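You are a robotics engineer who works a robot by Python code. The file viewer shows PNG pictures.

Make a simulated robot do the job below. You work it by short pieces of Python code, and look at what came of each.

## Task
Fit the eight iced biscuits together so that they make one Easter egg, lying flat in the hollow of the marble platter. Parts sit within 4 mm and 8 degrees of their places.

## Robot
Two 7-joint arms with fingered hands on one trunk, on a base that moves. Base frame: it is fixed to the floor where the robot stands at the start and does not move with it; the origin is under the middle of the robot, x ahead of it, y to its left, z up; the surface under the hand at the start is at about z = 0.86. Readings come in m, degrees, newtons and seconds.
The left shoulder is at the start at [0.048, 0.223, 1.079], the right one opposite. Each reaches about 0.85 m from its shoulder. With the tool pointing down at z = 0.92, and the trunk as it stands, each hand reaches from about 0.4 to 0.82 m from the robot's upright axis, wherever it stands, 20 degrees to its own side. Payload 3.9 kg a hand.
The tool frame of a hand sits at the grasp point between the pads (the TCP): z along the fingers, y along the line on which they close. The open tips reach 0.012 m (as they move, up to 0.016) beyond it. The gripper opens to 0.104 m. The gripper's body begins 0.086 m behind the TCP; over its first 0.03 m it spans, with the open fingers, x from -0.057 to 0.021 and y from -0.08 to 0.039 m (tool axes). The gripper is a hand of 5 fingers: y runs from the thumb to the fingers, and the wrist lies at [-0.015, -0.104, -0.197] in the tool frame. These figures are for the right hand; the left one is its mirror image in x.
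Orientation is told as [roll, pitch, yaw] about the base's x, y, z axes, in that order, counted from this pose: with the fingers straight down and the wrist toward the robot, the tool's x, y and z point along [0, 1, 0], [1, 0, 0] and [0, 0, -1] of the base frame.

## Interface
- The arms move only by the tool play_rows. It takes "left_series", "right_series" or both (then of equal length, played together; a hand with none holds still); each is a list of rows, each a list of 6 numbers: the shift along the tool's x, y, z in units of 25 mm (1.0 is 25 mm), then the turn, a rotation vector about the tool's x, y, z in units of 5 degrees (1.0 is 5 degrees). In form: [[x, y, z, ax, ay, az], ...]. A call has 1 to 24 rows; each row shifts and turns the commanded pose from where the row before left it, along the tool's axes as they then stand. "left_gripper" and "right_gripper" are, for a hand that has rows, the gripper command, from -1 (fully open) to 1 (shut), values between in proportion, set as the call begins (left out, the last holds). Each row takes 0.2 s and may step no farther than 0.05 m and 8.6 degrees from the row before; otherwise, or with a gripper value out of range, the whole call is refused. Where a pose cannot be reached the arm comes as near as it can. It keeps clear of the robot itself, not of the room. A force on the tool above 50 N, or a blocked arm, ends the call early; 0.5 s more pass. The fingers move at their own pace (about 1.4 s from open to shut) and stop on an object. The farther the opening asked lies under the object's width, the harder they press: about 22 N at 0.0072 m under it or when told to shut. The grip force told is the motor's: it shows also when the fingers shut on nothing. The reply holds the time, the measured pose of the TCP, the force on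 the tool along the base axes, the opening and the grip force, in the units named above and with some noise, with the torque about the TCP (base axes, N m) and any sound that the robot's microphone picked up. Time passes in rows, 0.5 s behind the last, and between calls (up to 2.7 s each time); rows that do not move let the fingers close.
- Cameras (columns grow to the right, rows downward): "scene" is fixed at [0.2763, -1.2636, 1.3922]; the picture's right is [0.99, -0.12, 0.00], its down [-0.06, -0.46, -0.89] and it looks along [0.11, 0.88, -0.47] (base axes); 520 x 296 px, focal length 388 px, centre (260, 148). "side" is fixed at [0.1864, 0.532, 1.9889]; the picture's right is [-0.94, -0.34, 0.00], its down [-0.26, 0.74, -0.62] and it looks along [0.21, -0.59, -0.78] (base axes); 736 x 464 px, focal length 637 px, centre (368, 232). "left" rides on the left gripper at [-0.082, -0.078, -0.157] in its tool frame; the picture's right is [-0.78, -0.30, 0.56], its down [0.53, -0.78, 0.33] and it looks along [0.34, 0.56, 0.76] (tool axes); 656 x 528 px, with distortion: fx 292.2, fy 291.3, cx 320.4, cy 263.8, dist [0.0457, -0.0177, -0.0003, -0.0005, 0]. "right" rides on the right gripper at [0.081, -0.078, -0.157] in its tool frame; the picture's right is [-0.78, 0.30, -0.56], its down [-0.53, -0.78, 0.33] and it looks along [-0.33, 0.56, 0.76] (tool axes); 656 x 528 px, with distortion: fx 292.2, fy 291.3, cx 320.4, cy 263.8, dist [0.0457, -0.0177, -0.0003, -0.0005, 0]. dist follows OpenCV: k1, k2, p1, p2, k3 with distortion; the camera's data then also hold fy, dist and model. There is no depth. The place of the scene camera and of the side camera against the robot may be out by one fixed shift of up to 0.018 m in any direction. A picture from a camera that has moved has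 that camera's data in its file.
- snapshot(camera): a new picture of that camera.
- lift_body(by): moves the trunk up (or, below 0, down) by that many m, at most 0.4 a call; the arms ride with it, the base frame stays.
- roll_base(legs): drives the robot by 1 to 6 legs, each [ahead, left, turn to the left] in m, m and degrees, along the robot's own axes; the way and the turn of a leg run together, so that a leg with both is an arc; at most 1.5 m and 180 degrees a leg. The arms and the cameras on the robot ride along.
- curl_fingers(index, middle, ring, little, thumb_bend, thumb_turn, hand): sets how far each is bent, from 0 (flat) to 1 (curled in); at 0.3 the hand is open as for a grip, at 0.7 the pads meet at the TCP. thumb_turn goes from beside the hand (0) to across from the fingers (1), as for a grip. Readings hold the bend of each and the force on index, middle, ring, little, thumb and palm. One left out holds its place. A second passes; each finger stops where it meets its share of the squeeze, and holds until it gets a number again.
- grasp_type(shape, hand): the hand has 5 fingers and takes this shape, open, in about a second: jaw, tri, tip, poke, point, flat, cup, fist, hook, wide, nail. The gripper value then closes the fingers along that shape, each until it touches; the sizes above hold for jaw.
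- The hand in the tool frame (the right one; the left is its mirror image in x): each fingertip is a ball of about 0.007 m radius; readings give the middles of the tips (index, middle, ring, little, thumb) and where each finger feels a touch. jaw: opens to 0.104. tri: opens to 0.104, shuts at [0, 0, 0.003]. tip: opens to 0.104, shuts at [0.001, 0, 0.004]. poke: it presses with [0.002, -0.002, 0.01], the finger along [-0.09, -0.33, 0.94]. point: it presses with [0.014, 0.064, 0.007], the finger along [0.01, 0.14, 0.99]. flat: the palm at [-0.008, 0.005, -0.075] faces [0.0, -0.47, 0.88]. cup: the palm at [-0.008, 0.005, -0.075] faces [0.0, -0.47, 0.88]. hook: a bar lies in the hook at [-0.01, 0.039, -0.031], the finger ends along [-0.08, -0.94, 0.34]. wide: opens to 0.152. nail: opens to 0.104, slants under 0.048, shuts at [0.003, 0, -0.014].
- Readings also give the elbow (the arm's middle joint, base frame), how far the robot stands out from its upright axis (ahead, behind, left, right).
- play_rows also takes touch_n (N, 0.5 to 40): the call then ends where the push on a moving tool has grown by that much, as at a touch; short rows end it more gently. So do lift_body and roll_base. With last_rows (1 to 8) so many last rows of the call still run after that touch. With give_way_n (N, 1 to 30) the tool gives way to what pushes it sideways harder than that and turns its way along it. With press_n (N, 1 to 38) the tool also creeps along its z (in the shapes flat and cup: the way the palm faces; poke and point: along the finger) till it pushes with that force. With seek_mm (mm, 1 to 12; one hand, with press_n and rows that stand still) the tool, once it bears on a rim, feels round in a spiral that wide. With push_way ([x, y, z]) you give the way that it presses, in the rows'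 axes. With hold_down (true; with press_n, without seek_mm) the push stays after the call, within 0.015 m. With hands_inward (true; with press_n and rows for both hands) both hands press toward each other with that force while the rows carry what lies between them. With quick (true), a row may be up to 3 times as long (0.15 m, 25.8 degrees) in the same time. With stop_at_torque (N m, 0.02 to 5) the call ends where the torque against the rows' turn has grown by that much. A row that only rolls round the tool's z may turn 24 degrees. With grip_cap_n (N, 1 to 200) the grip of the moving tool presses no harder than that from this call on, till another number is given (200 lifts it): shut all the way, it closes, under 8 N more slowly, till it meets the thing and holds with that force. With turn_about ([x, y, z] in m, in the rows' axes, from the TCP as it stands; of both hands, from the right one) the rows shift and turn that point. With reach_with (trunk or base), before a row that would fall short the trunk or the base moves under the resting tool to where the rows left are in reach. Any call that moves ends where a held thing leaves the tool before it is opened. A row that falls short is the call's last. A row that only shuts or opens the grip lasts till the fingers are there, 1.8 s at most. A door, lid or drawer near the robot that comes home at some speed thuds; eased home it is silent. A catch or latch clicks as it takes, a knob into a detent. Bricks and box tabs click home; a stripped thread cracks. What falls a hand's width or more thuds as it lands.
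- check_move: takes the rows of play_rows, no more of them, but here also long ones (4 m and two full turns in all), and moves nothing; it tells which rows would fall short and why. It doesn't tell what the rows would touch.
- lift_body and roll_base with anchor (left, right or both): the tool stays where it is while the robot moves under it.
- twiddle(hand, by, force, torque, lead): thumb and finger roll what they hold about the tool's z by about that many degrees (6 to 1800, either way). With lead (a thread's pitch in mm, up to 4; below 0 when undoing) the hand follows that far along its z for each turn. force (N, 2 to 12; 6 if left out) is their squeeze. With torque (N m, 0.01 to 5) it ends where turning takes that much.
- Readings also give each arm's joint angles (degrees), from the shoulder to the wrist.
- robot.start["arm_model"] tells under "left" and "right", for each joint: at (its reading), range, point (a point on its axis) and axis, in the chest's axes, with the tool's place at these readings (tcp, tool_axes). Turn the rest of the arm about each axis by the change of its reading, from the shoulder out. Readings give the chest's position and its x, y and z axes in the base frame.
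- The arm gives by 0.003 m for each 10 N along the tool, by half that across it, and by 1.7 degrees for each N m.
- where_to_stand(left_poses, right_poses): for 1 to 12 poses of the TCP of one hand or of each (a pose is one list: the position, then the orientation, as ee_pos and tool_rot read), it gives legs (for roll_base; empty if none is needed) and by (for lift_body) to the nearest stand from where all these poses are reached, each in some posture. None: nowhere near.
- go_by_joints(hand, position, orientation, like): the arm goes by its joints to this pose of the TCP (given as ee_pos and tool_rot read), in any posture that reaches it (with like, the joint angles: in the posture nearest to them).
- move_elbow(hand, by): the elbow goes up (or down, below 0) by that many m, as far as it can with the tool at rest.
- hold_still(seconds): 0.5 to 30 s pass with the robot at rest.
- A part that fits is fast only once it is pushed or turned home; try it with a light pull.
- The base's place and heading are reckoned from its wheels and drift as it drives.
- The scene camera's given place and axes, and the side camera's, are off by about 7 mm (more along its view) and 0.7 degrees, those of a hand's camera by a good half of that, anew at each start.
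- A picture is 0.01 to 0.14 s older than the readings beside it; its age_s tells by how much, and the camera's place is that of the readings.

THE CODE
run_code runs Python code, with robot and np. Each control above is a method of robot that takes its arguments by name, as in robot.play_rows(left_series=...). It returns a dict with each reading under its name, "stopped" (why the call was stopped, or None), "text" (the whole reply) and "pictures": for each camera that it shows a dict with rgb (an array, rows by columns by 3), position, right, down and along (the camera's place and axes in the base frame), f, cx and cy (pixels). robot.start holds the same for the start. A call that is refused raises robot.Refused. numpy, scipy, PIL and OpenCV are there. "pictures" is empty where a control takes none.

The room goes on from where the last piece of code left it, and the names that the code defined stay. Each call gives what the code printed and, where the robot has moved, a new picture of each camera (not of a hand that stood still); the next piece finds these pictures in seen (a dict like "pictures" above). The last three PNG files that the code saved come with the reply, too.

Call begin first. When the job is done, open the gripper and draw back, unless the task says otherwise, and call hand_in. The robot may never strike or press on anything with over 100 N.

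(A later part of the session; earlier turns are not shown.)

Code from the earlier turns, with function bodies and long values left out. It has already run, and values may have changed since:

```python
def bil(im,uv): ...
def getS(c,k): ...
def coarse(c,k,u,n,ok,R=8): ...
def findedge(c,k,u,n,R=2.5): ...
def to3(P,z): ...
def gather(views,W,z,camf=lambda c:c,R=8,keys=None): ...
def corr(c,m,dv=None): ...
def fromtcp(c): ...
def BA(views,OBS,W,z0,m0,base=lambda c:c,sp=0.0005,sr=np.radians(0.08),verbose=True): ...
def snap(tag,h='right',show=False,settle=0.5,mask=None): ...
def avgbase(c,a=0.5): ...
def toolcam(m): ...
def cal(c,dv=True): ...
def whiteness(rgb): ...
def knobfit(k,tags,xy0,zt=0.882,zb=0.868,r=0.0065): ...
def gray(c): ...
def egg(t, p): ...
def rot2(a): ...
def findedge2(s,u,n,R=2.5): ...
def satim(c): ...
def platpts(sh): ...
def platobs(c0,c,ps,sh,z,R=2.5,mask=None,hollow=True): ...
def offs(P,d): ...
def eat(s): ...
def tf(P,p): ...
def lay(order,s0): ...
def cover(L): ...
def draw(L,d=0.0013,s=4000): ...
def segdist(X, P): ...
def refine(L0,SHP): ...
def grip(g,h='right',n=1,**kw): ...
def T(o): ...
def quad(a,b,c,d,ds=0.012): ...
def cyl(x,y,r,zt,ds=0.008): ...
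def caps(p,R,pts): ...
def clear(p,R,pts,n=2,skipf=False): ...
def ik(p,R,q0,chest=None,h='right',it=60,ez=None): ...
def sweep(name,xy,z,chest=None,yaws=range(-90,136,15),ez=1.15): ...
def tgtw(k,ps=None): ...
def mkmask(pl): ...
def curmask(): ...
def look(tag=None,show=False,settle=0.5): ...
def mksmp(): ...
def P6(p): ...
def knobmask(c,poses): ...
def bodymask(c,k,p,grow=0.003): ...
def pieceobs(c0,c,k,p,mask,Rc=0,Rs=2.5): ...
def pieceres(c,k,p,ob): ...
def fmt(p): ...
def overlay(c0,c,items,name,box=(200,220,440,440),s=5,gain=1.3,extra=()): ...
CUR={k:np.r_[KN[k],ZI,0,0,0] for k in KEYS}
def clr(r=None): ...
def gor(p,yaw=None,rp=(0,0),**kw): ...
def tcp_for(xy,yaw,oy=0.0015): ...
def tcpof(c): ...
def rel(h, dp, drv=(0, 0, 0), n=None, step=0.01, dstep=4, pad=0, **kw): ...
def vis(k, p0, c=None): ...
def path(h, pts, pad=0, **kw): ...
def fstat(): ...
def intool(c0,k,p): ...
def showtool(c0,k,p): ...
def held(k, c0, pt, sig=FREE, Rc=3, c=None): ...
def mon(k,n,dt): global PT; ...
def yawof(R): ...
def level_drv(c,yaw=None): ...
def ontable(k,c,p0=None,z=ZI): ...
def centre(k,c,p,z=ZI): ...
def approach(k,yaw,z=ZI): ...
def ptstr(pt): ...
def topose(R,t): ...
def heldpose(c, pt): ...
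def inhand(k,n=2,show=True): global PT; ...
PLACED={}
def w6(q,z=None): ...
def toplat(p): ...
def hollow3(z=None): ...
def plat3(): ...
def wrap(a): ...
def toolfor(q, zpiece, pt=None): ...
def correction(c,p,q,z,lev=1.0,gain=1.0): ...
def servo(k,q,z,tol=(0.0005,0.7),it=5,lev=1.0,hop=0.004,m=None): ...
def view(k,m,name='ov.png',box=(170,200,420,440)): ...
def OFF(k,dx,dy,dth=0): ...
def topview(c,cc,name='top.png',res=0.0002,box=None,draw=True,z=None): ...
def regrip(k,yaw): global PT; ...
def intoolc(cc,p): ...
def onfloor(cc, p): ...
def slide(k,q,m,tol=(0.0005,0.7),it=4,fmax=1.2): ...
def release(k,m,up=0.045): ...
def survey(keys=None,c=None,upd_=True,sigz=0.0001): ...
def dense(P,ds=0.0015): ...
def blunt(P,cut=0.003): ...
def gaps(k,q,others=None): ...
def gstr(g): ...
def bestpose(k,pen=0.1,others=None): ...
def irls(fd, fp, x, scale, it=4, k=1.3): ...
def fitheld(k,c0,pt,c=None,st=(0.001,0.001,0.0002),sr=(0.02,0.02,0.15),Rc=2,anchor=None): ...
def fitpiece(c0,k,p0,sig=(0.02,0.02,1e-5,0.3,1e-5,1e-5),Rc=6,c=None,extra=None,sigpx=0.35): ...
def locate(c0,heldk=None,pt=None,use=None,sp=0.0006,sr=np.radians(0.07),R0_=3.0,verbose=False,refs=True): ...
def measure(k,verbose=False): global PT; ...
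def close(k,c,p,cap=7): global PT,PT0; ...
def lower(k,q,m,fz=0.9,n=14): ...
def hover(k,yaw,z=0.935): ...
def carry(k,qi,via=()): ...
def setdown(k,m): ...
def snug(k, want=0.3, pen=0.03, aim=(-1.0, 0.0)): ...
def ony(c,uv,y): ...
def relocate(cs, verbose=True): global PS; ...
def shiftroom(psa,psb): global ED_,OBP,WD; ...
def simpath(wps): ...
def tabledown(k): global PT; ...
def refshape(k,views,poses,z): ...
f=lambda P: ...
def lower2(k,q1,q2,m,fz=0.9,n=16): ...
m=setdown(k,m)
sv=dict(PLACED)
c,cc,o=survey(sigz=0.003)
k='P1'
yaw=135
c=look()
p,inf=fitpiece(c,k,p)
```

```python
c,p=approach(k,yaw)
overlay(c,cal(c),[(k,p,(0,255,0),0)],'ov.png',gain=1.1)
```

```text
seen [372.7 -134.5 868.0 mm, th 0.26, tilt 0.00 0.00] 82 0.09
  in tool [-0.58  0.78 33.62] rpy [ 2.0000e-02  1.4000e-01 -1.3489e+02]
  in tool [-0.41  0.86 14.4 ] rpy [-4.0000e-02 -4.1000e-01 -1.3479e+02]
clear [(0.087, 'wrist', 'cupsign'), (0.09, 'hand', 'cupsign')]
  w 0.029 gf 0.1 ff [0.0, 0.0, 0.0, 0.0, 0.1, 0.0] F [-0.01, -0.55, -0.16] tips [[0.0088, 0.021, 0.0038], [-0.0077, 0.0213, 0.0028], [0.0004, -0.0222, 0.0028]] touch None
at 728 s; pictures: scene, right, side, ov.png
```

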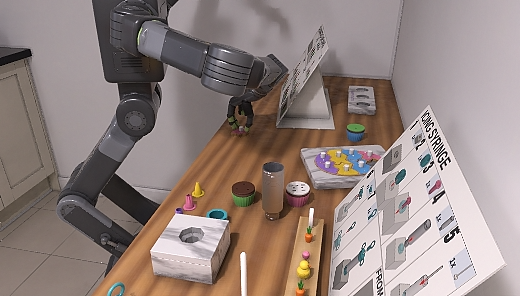

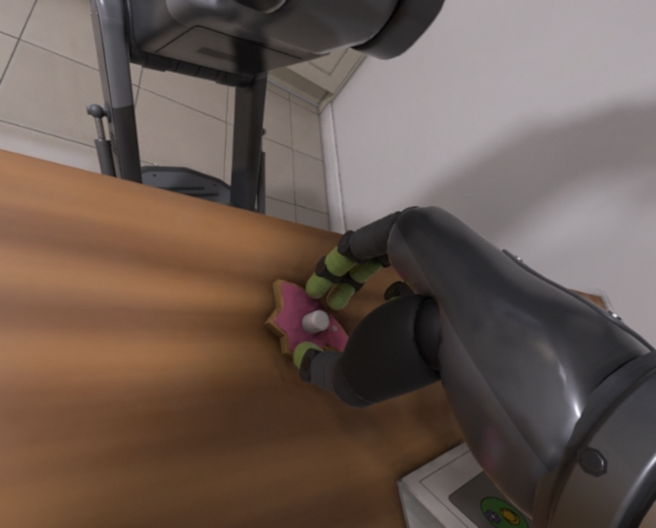

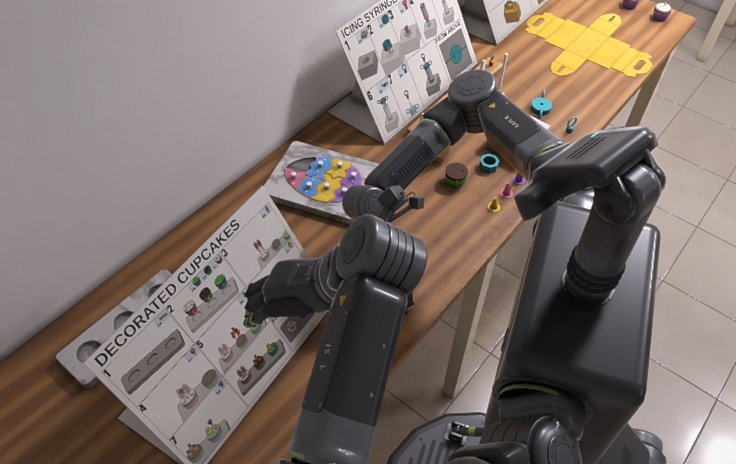

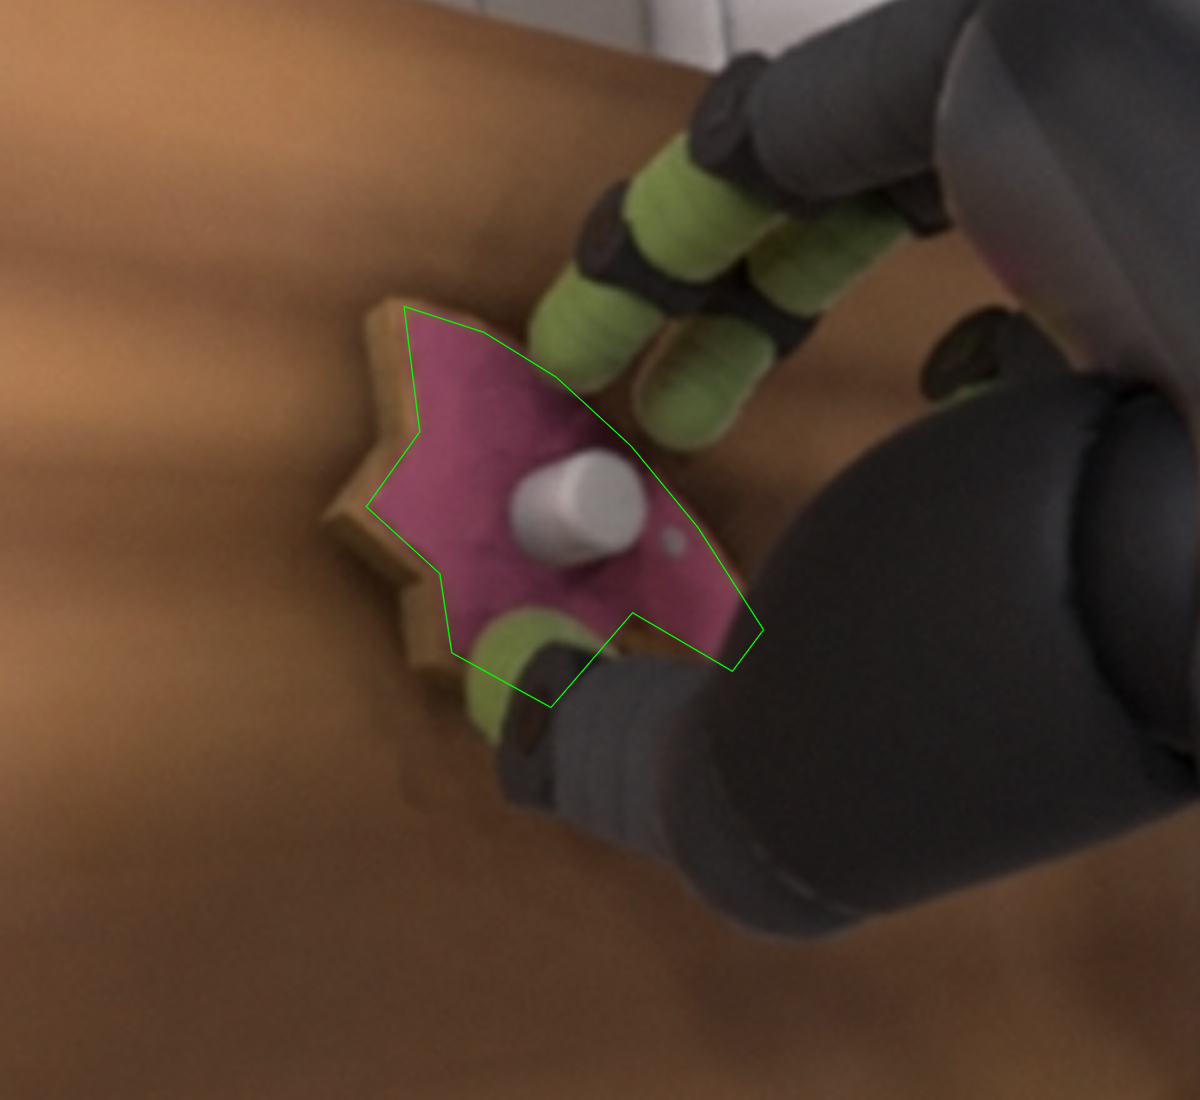

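```python
c,p=close(k,c,p)
rel('right',(0,0,0.008),n=3)
c,p=inhand(k)
```

```text
w 0.0054 gf 6.4 ff [3.2, 3.2, 0.1, 0.0, 6.4, 0.0] F [0.21, -0.06, 0.15] tips [[0.0093, 0.0091, 0.0044], [-0.0087, 0.011, 0.0035], [0.0003, -0.0093, 0.0033]] touch [[0.0053, 0.0067, 0.0037], [-0.0048, 0.008, 0.0041], None, None, [-0.0003, -0.0031, 0.0032]] 
on table [371.1 -133.1 868.0 mm, th -1.37, tilt -0.00 0.00] 44 0.09
  pt [-0.48  2.85 14.5 ] [-3.0000e-02 -4.1000e-01 -1.3636e+02]
  held [-0.4   2.75 14.49] [  -0.63   -0.57 -135.88] 43 0.09 [0.17 0.14 0.2  0.77 0.97 0.48] [3.2, 3.4, 0.1, 0.0, 6.4, 0.0]
  held [-0.45  2.78 14.49] [  -0.58   -0.65 -135.88] 43 0.08 [0.17 0.14 0.2  0.77 0.97 0.48] [3.1, 3.3, 0.1, 0.0, 6.4, 0.0]
  at [370.7 -133.0 875.7 mm, th -0.88, tilt -0.56 -0.16]
at 734 s; pictures: scene, right, side, ov.png
```

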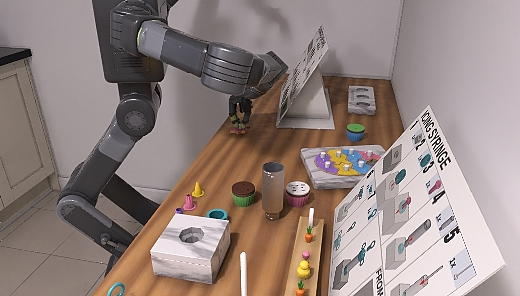

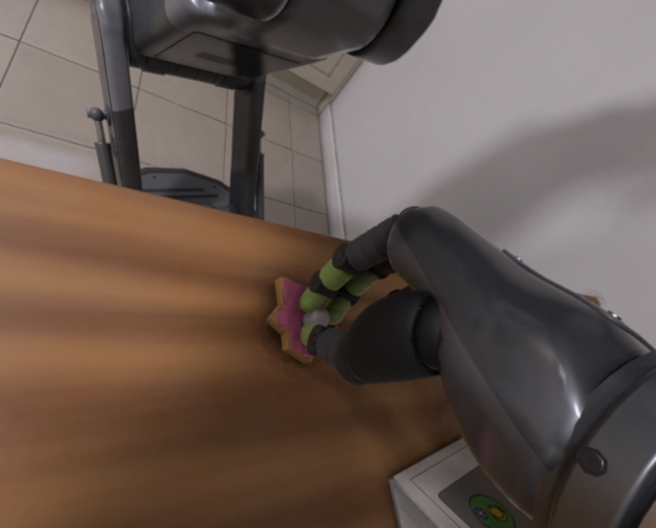

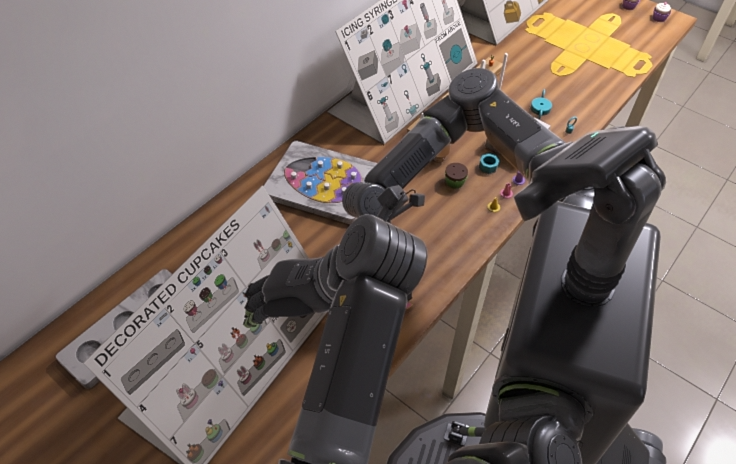

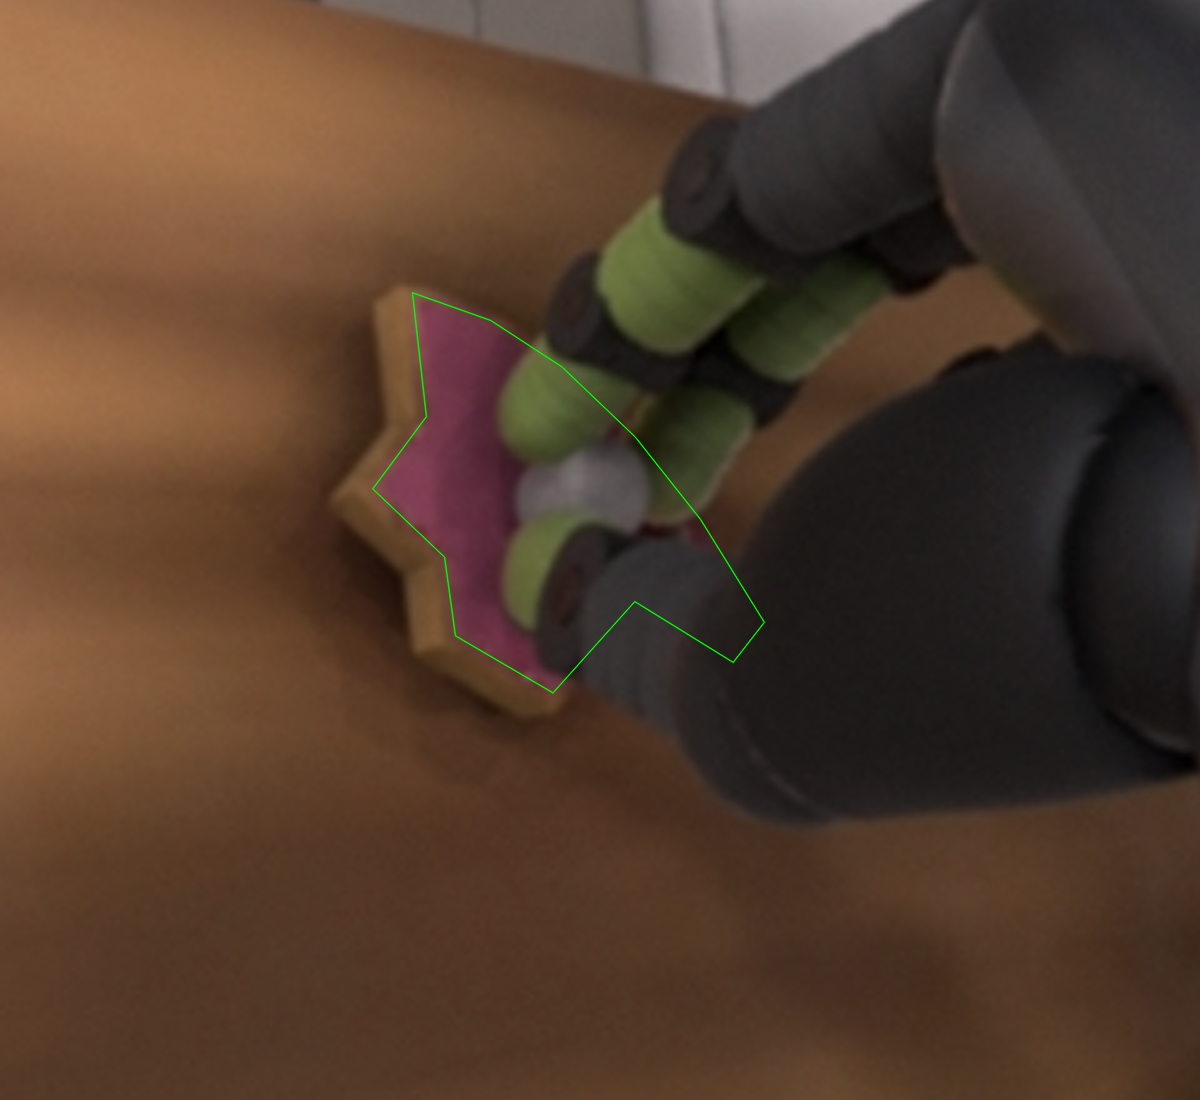

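```python
qi=bestpose(k,0.1); print(toolfor(qi,0.918))
via=[([0.375,-0.14,0.97],125),([0.43,-0.21,0.98],65),([0.54,-0.35,0.98],10)]
simpath(via+[([0.70,-0.424,0.96],-32),([0.70,-0.424,0.90],-32)])
m=carry(k,qi,via=via)
view(k,m)
```

```text
best P1 [-0.94  0.56  0.45] wall 1.38 B1 1.42 P2 2.12
(array([ 0.699087  , -0.42026972,  0.93249415]), np.float64(-31.847904982963563))
[ 0.375 -0.14   0.97 ] 125 err 0.0000 [ 89.  55. -95. 119. 120. -68. -69.] [(0.095, 'wrist', 'cupsign'), (0.099, 'hand', 'cupsign'), (0.103, 'thumb', 'cupsign'), (0.105, 'fore', 'cupsign'), (0.111, 'curl', 'cupsign')]
[ 0.43 -0.21  0.98] 65 err 0.0000 [ 94.  75. -99. 127.  98. -49. -18.] [(0.099, 'knuck', 'cupsign'), (0.1, 'curl', 'cupsign'), (0.105, 'fing', 'cupsign'), (0.129, 'hand', 'cupsign'), (0.135, 'thumb', 'cupsign')]
[ 0.54 -0.35  0.98] 10 err 0.0000 [  95.   78. -100.  113.   70.  -51.   32.] [(0.103, 'fing', 'cupsign'), (0.107, 'knuck', 'cupsign'), (0.117, 'curl', 'cupsign'), (0.148, 'hand', 'cupsign'), (0.159, 'thumb', 'cupsign')]
[ 0.7   -0.424  0.96 ] -32 err 0.0000 [  91.   51. -100.   71.   60.  -60.   63.] [(0.046, 'fing', 'wall'), (0.05, 'knuck', 'wall'), (0.074, 'curl', 'wall'), (0.085, 'hand', 'wall'), (0.115, 'thumb', 'wall')]
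[ 0.7   -0.424  0.9  ] -32 err 0.0001 [  85.   49. -101.   68.   57.  -54.   67.] [(0.046, 'fing', 'wall'), (0.05, 'knuck', 'wall'), (0.074, 'curl', 'wall'), (0.085, 'hand', 'wall'), (0.115, 'thumb', 'wall')]
to [ 0.6991 -0.4203  0.9325] -31.8
t 735.9 stop None pos [0.3743, -0.1413, 0.9689] rot [-0.1, 0.2, 124.9] F [0.2, -0.5, -0.5] w 0.0052 gf 6.4 q [91.0, 55.1, -96.9, 119.9, 120.5, -67.4, -68.6] elb [0.3008, -0.4821, 1.2046]
   clear [(0.132, 'hand', 'cupsign'), (0.135, 'thumb', 'cupsign')]
t 738.3 stop None pos [0.4308, -0.2092, 0.9808] rot [0.0, 0.3, 64.8] F [-0.6, 0.3, 0.4] w 0.0052 gf 6.8 q [91.5, 74.7, -97.2, 126.9, 95.9, -49.0, -16.6] elb [0.2024, -0.5365, 1.2071]
   clear [(0.1, 'knuck', 'cupsign'), (0.104, 'fing', 'cupsign')]
t 741.3 stop None pos [0.5405, -0.3492, 0.9802] rot [-0.1, 0.2, 10.4] F [-0.1, -0.4, -0.1] w 0.0052 gf 6.5 q [89.5, 77.9, -94.3, 113.2, 68.4, -52.2, 32.4] elb [0.183, -0.5416, 1.2065]
   clear [(0.162, 'thumb', 'white'), (0.173, 'fing', 'green')]
t 743.8 stop None pos [0.6993, -0.4194, 0.9604] rot [0.3, 0.0, -32.1] F [0.5, 0.2, 0.5] w 0.0051 gf 6.6 q [87.7, 51.3, -95.0, 72.5, 57.3, -62.1, 64.0] elb [0.3146, -0.4666, 1.1991]
   clear [(0.049, 'fing', 'wall'), (0.052, 'fing', 'wall')]
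t 745.5 stop None pos [0.6986, -0.4218, 0.9314] rot [0.0, -0.3, -31.7] F [0.0, -0.1, -0.7] w 0.0051 gf 6.9 q [85.7, 51.3, -95.0, 72.3, 55.6, -60.2, 64.8] elb [0.3141, -0.4686, 1.1822]
   clear [(0.049, 'fing', 'wall'), (0.052, 'fing', 'wall')]
  locate dv [ 0.04  0.04 -0.13] [-0.16  0.13 -0.21] n [0, 67] {'V1': 51, 'Y1': 109, 'Y2': 119, 'B1': 111, 'B2': 118, 'P2': 106} med 0.08 sd [0.23 0.18 0.15]
  P1 dx -0.82 dy -0.75 dth 0.84 | z 917.9 tilt 0.5 0.9 | F [-0.3  0.2 -0.3] ff [3.4, 3.7, 6.2] | n 42 0.11 b-0.10 | pt [-0.37  2.84 14.5 ] [  -0.99   -0.95 -135.74] | wall -0.06 B1 1.46 P2 3.07
at 746 s; pictures: scene, right, side, ov.png
```

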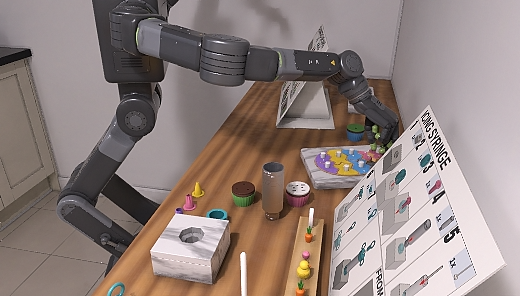

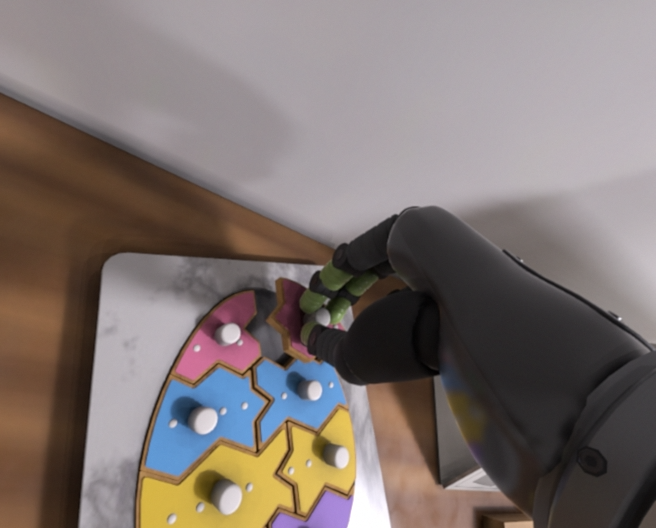

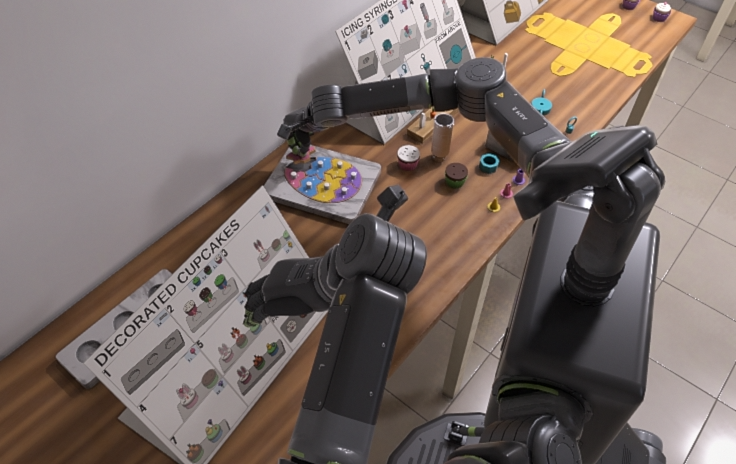

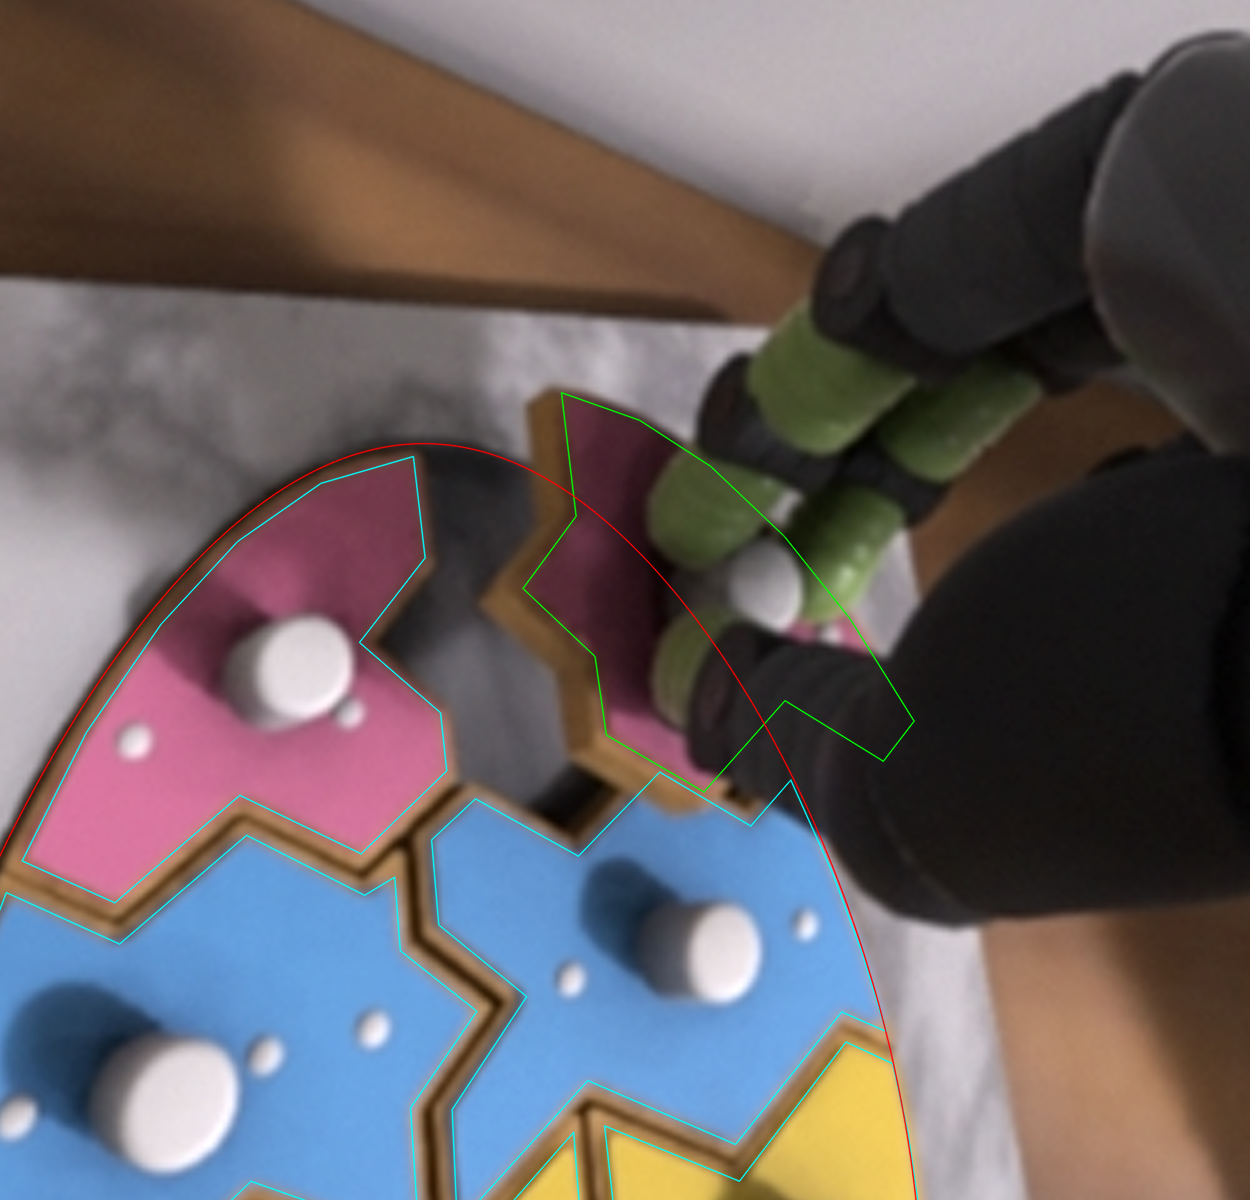

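```python
qi=OFF(k,-0.9,0.8,0.4)
m=servo(k,qi,0.8955,lev=0.7,m=m,tol=(0.0004,0.5),it=4)
view(k,m); print(clr())
```

```text
P1 dx -0.76 dy 1.28 dth 0.29 | z 895.3 tilt 0.3 0.3 | F [ 0.   0.1 -0.5] ff [3.4, 3.7, 6.2] | n 42 0.08 b-0.09 | pt [-0.54  2.94 14.49] [  -0.78   -0.84 -135.78] | wall 1.20 B1 1.12 P2 1.36
  P1 dx -1.24 dy -0.05 dth 0.24 | z 895.6 tilt 0.4 0.3 | F [-0.6 -0.2 -0. ] ff [3.3, 3.7, 6.2] | n 42 0.09 b-0.08 | pt [-0.54  2.94 14.5 ] [  -0.79   -0.79 -135.82] | wall 1.07 B1 1.41 P2 2.34
  P1 dx -0.45 dy 1.52 dth 0.21 | z 895.2 tilt 0.5 0.4 | F [ 0.  -0.1 -0.3] ff [3.3, 3.7, 6.2] | n 42 0.10 b-0.08 | pt [-0.55  2.89 14.49] [  -0.95   -0.88 -135.86] | wall 0.87 B1 1.21 P2 1.00
  P1 dx -0.57 dy 0.94 dth 0.24 | z 895.0 tilt 0.4 0.3 | F [-0.3  0.1 -0.6] ff [3.4, 3.7, 6.2] | n 42 0.11 b-0.09 | pt [-0.48  2.92 14.49] [  -0.93   -0.84 -135.83] | wall 0.98 B1 1.43 P2 1.49
[(0.05, 'fing', 'wall'), (0.054, 'fing', 'wall')]
at 753 s; pictures: scene, right, side, ov.png
```

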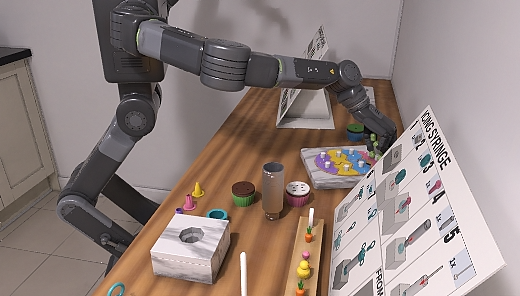

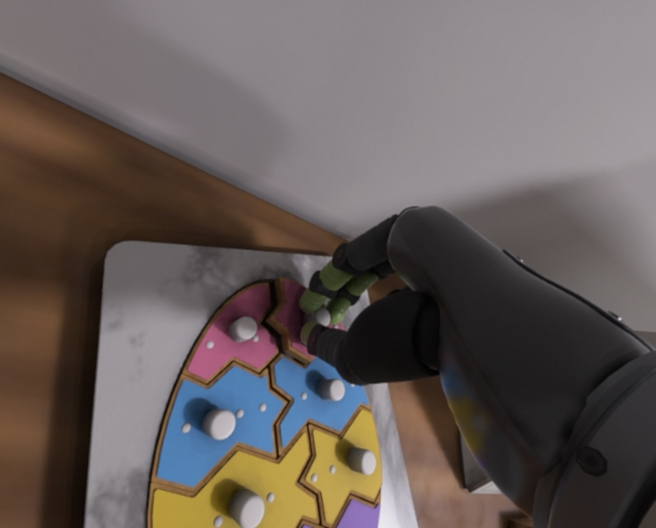

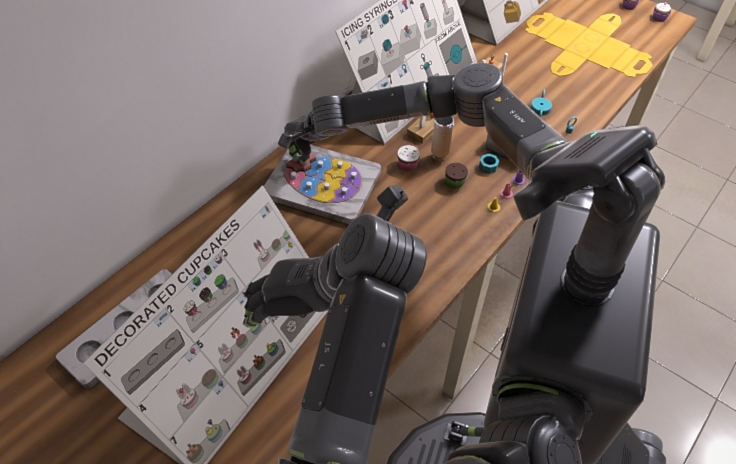

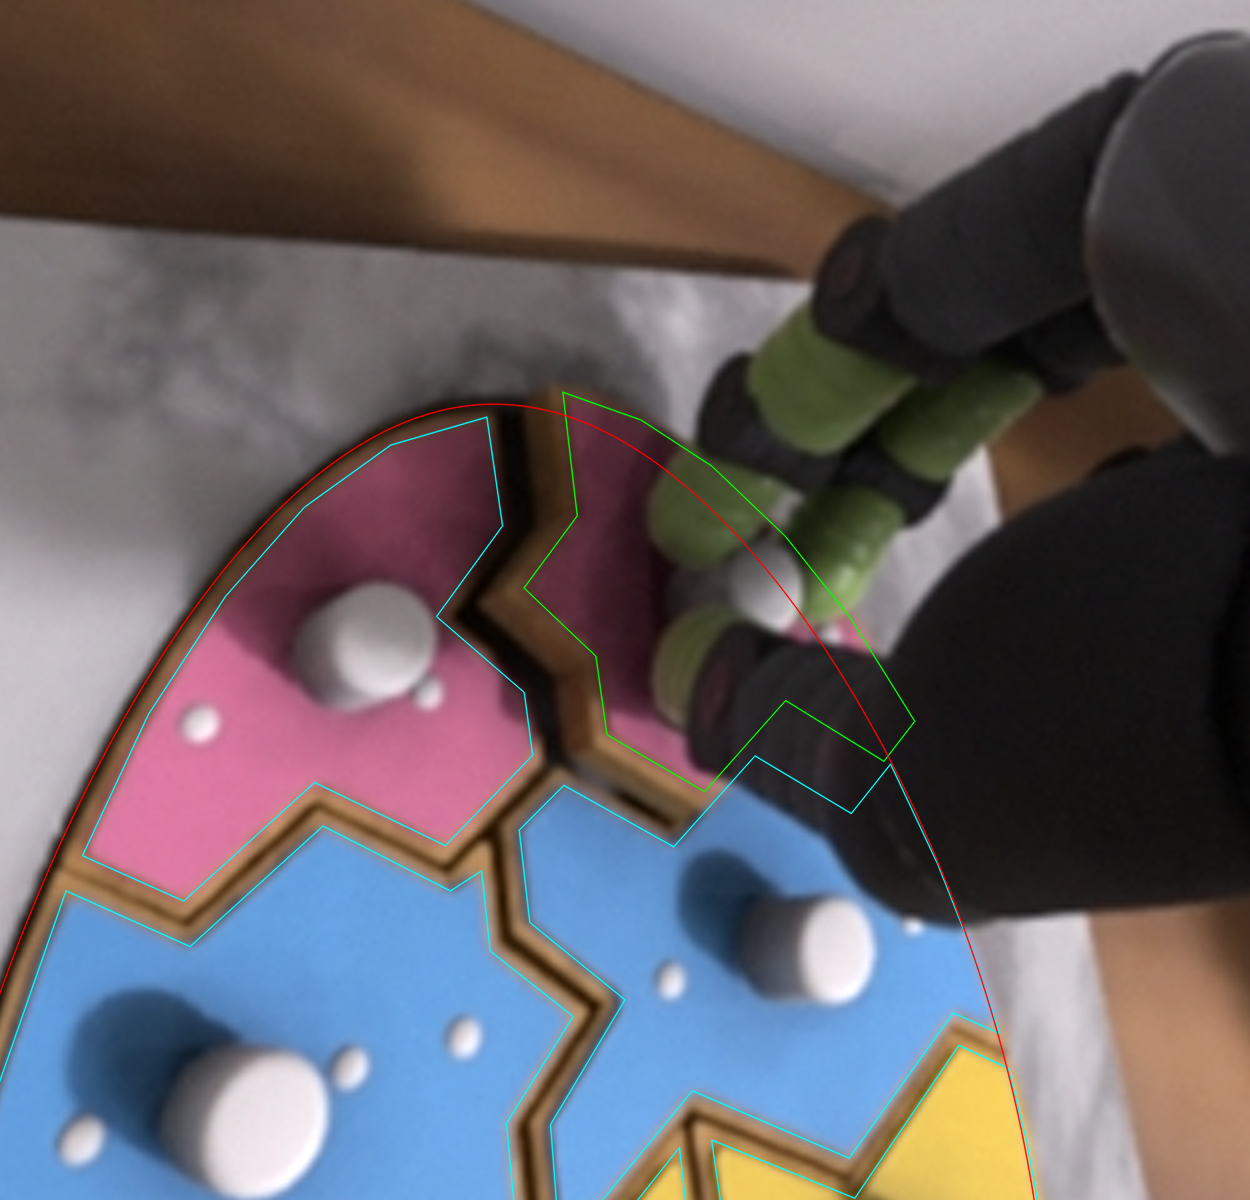

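```python
q1=OFF(k,-0.7,0.5,0.3); q2=OFF(k,-1.1,0.7,0.3)
print(gstr(gaps(k,q1)),'|',gstr(gaps(k,q2)))
m=lower2(k,q1,q2,m)
view(k,m)
```

```text
wall 1.07 B1 1.64 P2 1.96 | wall 1.49 B1 1.20 P2 1.96
  P1 dx -0.54 dy 0.44 dth 0.34 | z 894.4 tilt 0.4 0.2 | F [ 0.1 -0.1 -0.2] ff [3.4, 3.7, 6.2] | n 42 0.09 b-0.07 | pt [-0.54  2.94 14.49] [  -0.79   -0.69 -135.73] | wall 0.92 B1 1.71 P2 1.86
  P1 dx -0.92 dy 0.51 dth 0.35 | z 891.6 tilt 0.3 0.3 | F [ 0.  -0.1 -0.1] ff [3.4, 3.7, 6.1] | n 42 0.09 b-0.06 | pt [-0.59  2.98 14.49] [  -0.69   -0.78 -135.72] | wall 1.31 B1 1.36 P2 2.05
  P1 dx -0.74 dy 0.70 dth 0.43 | z 890.5 tilt 0.5 0.3 | F [-0.2  0.1  0.1] ff [3.4, 3.7, 6.1] | n 42 0.12 b-0.03 | pt [-0.57  2.99 14.49] [  -0.88   -0.82 -135.64] | wall 1.18 B1 1.42 P2 1.79
  P1 dx -1.68 dy 0.41 dth 0.80 | z 889.8 tilt 0.4 0.2 | F [ 0.   0.1 -0.2] ff [3.4, 3.8, 6.2] | n 42 0.07 b-0.11 | pt [-0.56  2.98 14.5 ] [  -0.86   -0.71 -135.27] | wall 1.38 B1 0.92 P2 1.58
  P1 dx -1.01 dy 0.21 dth 0.54 | z 888.0 tilt 0.2 0.2 | F [ 0.1 -0.2 -0.3] ff [3.4, 3.7, 6.1] | n 42 0.09 b-0.08 | pt [-0.57  3.03 14.49] [  -0.69   -0.7  -135.52] | wall 1.05 B1 1.75 P2 2.23
  P1 dx -0.95 dy 0.70 dth 0.38 | z 886.3 tilt -0.1 0.1 | F [-0.1  0.2  0. ] ff [3.4, 3.7, 6.1] | n 42 0.07 b-0.10 | pt [-0.65  3.05 14.5 ] [  -0.36   -0.67 -135.68] | wall 1.37 B1 1.57 P2 1.93
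  P1 dx -0.97 dy 0.32 dth 0.24 | z 884.7 tilt 0.1 0.4 | F [ 0.2 -0.2 -0.3] ff [3.3, 3.9, 6.1] | n 42 0.07 b-0.09 | pt [-0.61  3.03 14.5 ] [  -0.56   -0.94 -135.83] | wall 1.25 B1 1.78 P2 2.19
  P1 dx -0.64 dy -0.06 dth 0.17 | z 883.5 tilt -0.1 -0.7 | F [0.2 0.6 1. ] ff [3.9, 3.9, 6.4] | n 42 0.10 b0.13 | pt [-0.75  3.36 14.47] [-1.5000e-01  8.0000e-02 -1.3589e+02] | wall 0.78 B1 2.16 P2 2.26
contact at 883.5
at 764 s; pictures: scene, right, side, ov.png
```

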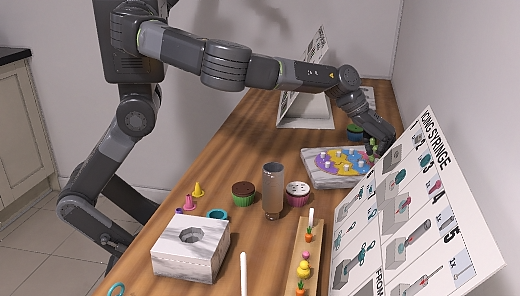

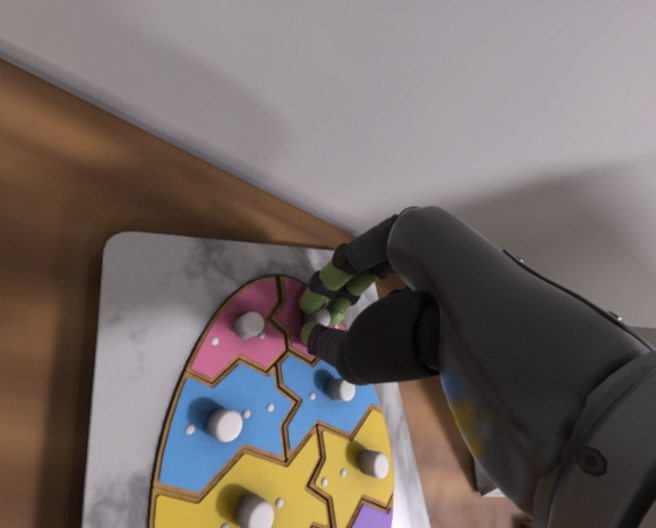

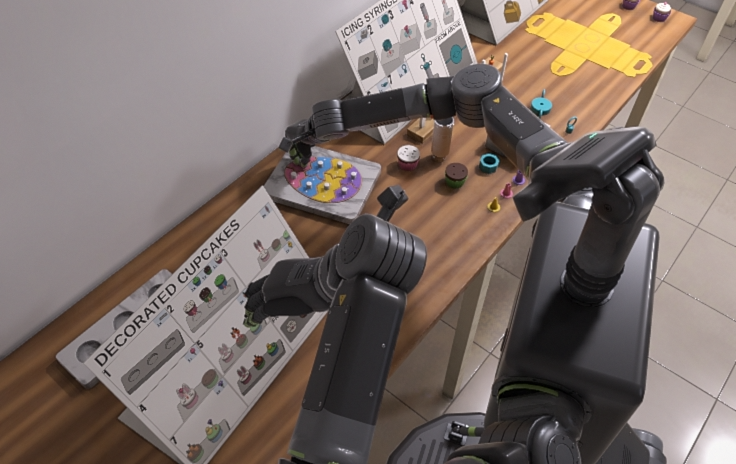

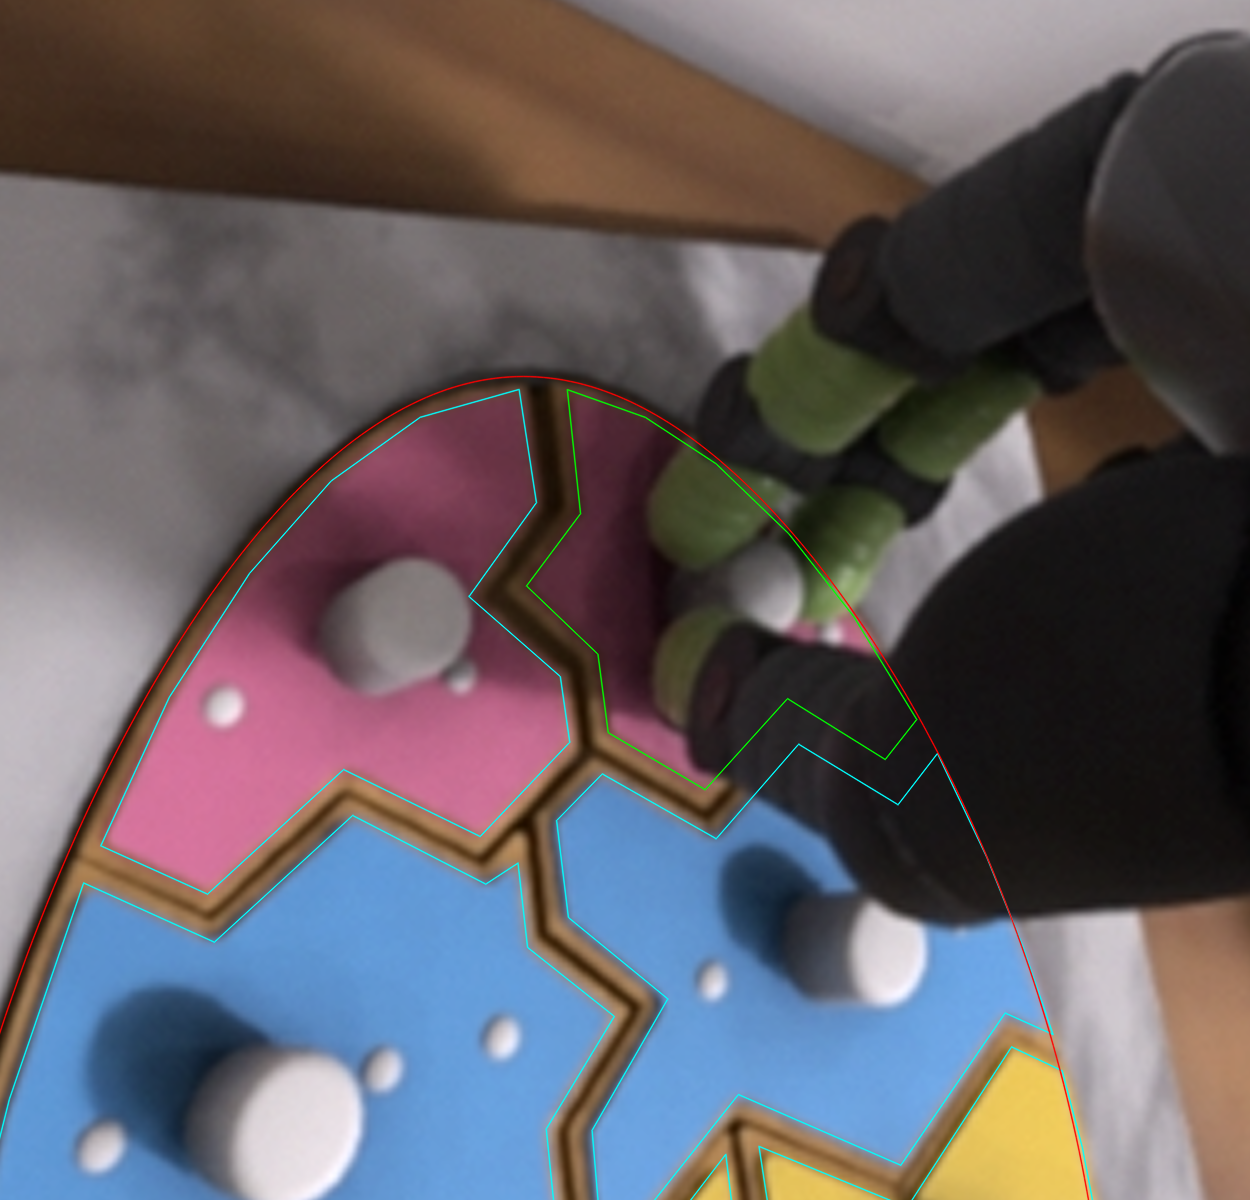

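```python
rel('right',(0,0,0.0005),n=1); m=measure(k)
release(k,m); print(clr())
gor([0.665,-0.46,0.965],-8)
c,cc,o=survey(); topview(c,cc)
```

```text
P1 dx -0.66 dy -0.11 dth 0.23 | z 883.6 tilt -0.2 -0.6 | F [0.1 0.3 1.2] ff [3.9, 3.9, 6.4] | n 42 0.07 b0.17 | pt [-0.81  3.37 14.48] [-1.1000e-01  2.0000e-02 -1.3583e+02] | wall 0.73 B1 2.10 P2 2.34
  w 0.013 gf 0.1 ff [0.0, 0.0, 0.1, 0.1, 0.2, 0.0] F [0.23, 0.05, 0.79] tips [[0.0085, 0.0144, 0.0041], [-0.0092, 0.0142, 0.0042], [-0.0005, -0.0134, 0.0026]] touch None 
  w 0.022 gf 0.1 ff [0.0, 0.0, 0.1, 0.0, 0.0, 0.1] F [0.16, -0.01, 0.02] tips [[0.0099, 0.0179, 0.0038], [-0.0082, 0.0181, 0.0043], [-0.0003, -0.0196, 0.0033]] touch None 
[(0.049, 'fing', 'wall'), (0.053, 'fing', 'wall')]
t 771.3 stop None pos [0.6649, -0.4604, 0.964] rot [0.0, 0.0, -8.1] F [0.5, -0.4, 0.3] w 0.0349 gf 0.0 q [86.1, 63.0, -91.1, 75.7, 72.9, -50.1, 27.6] elb [0.2599, -0.5088, 1.1974]
   clear [(0.063, 'knuck', 'wall'), (0.066, 'fing', 'wall')]
  locate dv [ 0.   -0.01  0.01] [ 0.13  0.39 -0.05] n [0, 73] {} med 0.06 sd [0.32 0.28 0.14]
  V2 dx -0.70 dy 0.21 dth 0.45 z 884.0 n 115 med 0.13 sd [0.03 0.03 0.1  0.05] 
  V1 dx -0.88 dy -0.04 dth -0.33 z 884.0 n 119 med 0.15 sd [0.03 0.04 0.1  0.07] 
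  Y1 dx -1.18 dy 0.52 dth -0.08 z 884.1 n 162 med 0.11 sd [0.02 0.02 0.09 0.04] 
  Y2 dx -1.49 dy -0.27 dth 0.42 z 884.0 n 119 med 0.13 sd [0.03 0.04 0.1  0.08] 
  B1 dx -1.97 dy 0.07 dth -0.27 z 884.0 n 141 med 0.12 sd [0.04 0.04 0.1  0.07] 
  B2 dx -2.05 dy 0.82 dth 0.27 z 884.0 n 118 med 0.08 sd [0.04 0.03 0.1  0.07] 
  P2 dx -1.88 dy 2.04 dth 1.58 z 884.0 n 107 med 0.10 sd [0.06 0.04 0.1  0.1 ] 
  P1 dx -1.26 dy -0.03 dth -0.33 z 884.0 n 104 med 0.08 sd [0.06 0.05 0.1  0.11]
at 772 s; pictures: scene, right, side, top.png
```

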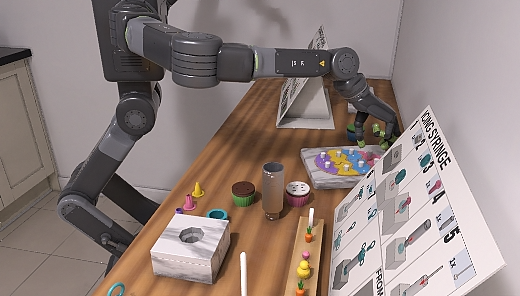

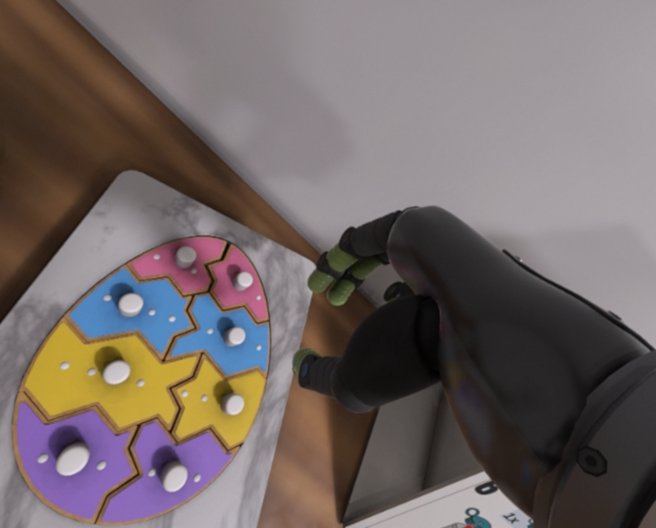

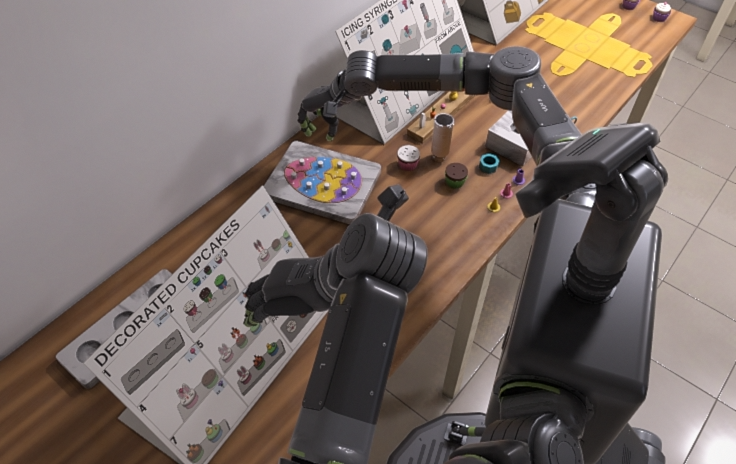

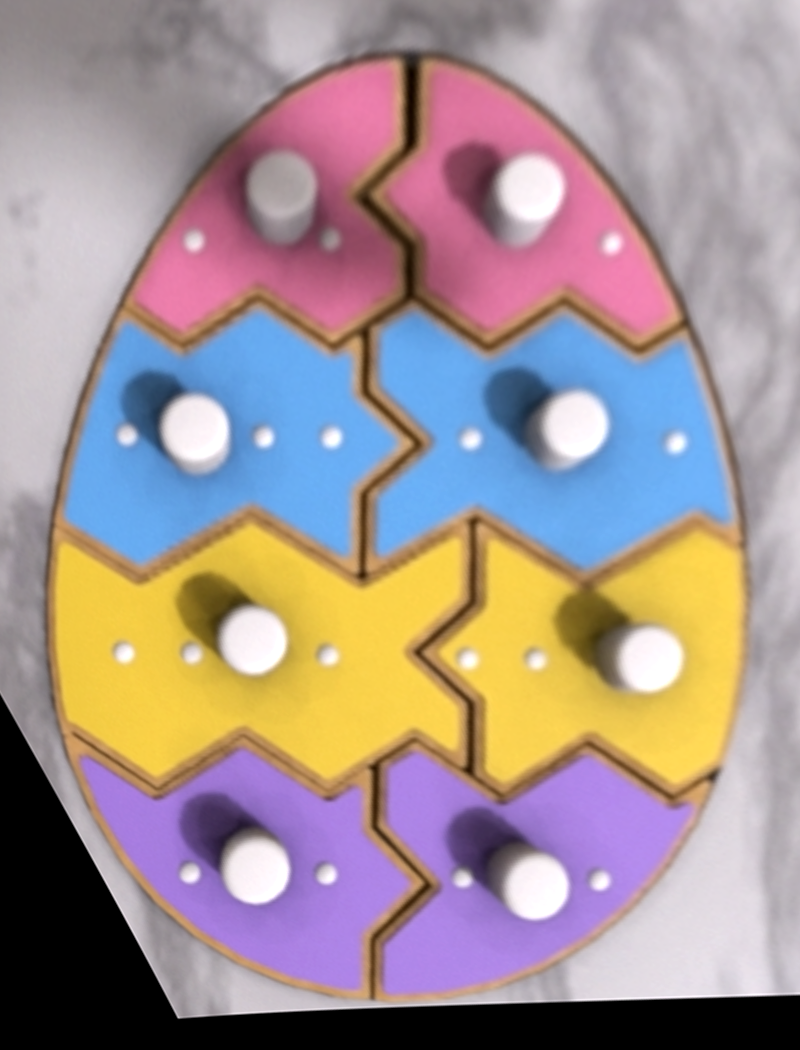

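```python
sv=dict(PLACED)
c,cc,o=survey(sigz=0.003,upd_=False)
for kk in PLACED: print(kk,gstr(gaps(kk,PLACED[kk])))
q=bestpose('P2',0.15)
```

```text
  locate dv [ 0.01 -0.01  0.  ] [ 0.12  0.4  -0.08] n [0, 73] {} med 0.06 sd [0.32 0.28 0.14]
  V2 dx -0.48 dy 0.19 dth 0.41 z 885.1 n 115 med 0.13 sd [0.12 0.03 0.67 0.06] 
  V1 dx -0.91 dy -0.15 dth -0.32 z 883.7 n 119 med 0.14 sd [0.11 0.15 0.64 0.07] 
  Y1 dx -1.18 dy 0.49 dth -0.08 z 884.5 n 162 med 0.08 sd [0.02 0.02 0.26 0.04] 
  Y2 dx -1.49 dy 0.06 dth 0.41 z 885.1 n 119 med 0.12 sd [0.04 0.23 0.76 0.08] 
  B1 dx -1.74 dy -0.17 dth -0.28 z 883.0 n 141 med 0.12 sd [0.12 0.13 0.51 0.07] 
  B2 dx -1.87 dy 0.85 dth 0.31 z 883.2 n 118 med 0.06 sd [0.13 0.04 0.57 0.08] 
  P2 dx -1.74 dy 2.05 dth 1.59 z 883.6 n 107 med 0.09 sd [0.34 0.04 0.84 0.1 ] 
  P1 dx -1.44 dy 0.10 dth -0.36 z 884.5 n 104 med 0.08 sd [0.45 0.25 1.09 0.11] 
V2 wall -0.43 V1 0.99 Y1 0.46
V1 wall -0.44 V2 0.99 Y1 0.20 Y2 0.33
Y1 wall -0.23 V2 0.46 V1 0.20 Y2 0.99 B1 0.45 B2 0.43
Y2 wall -0.02 V1 0.33 Y1 0.99 B1 0.30
B1 wall 1.04 Y1 0.45 Y2 0.30 B2 1.63 P2 2.33 P1 1.55
B2 wall 0.46 Y1 0.43 B1 1.63 P2 0.62
P2 wall 0.21 B1 2.33 B2 0.62 P1 2.47
P1 wall 1.28 B1 1.55 P2 2.47
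best P2 [-1.06  0.12  0.09] wall 1.05 B1 1.84 B2 1.38 P1 1.06
at 772 s; pictures: scene, side
```

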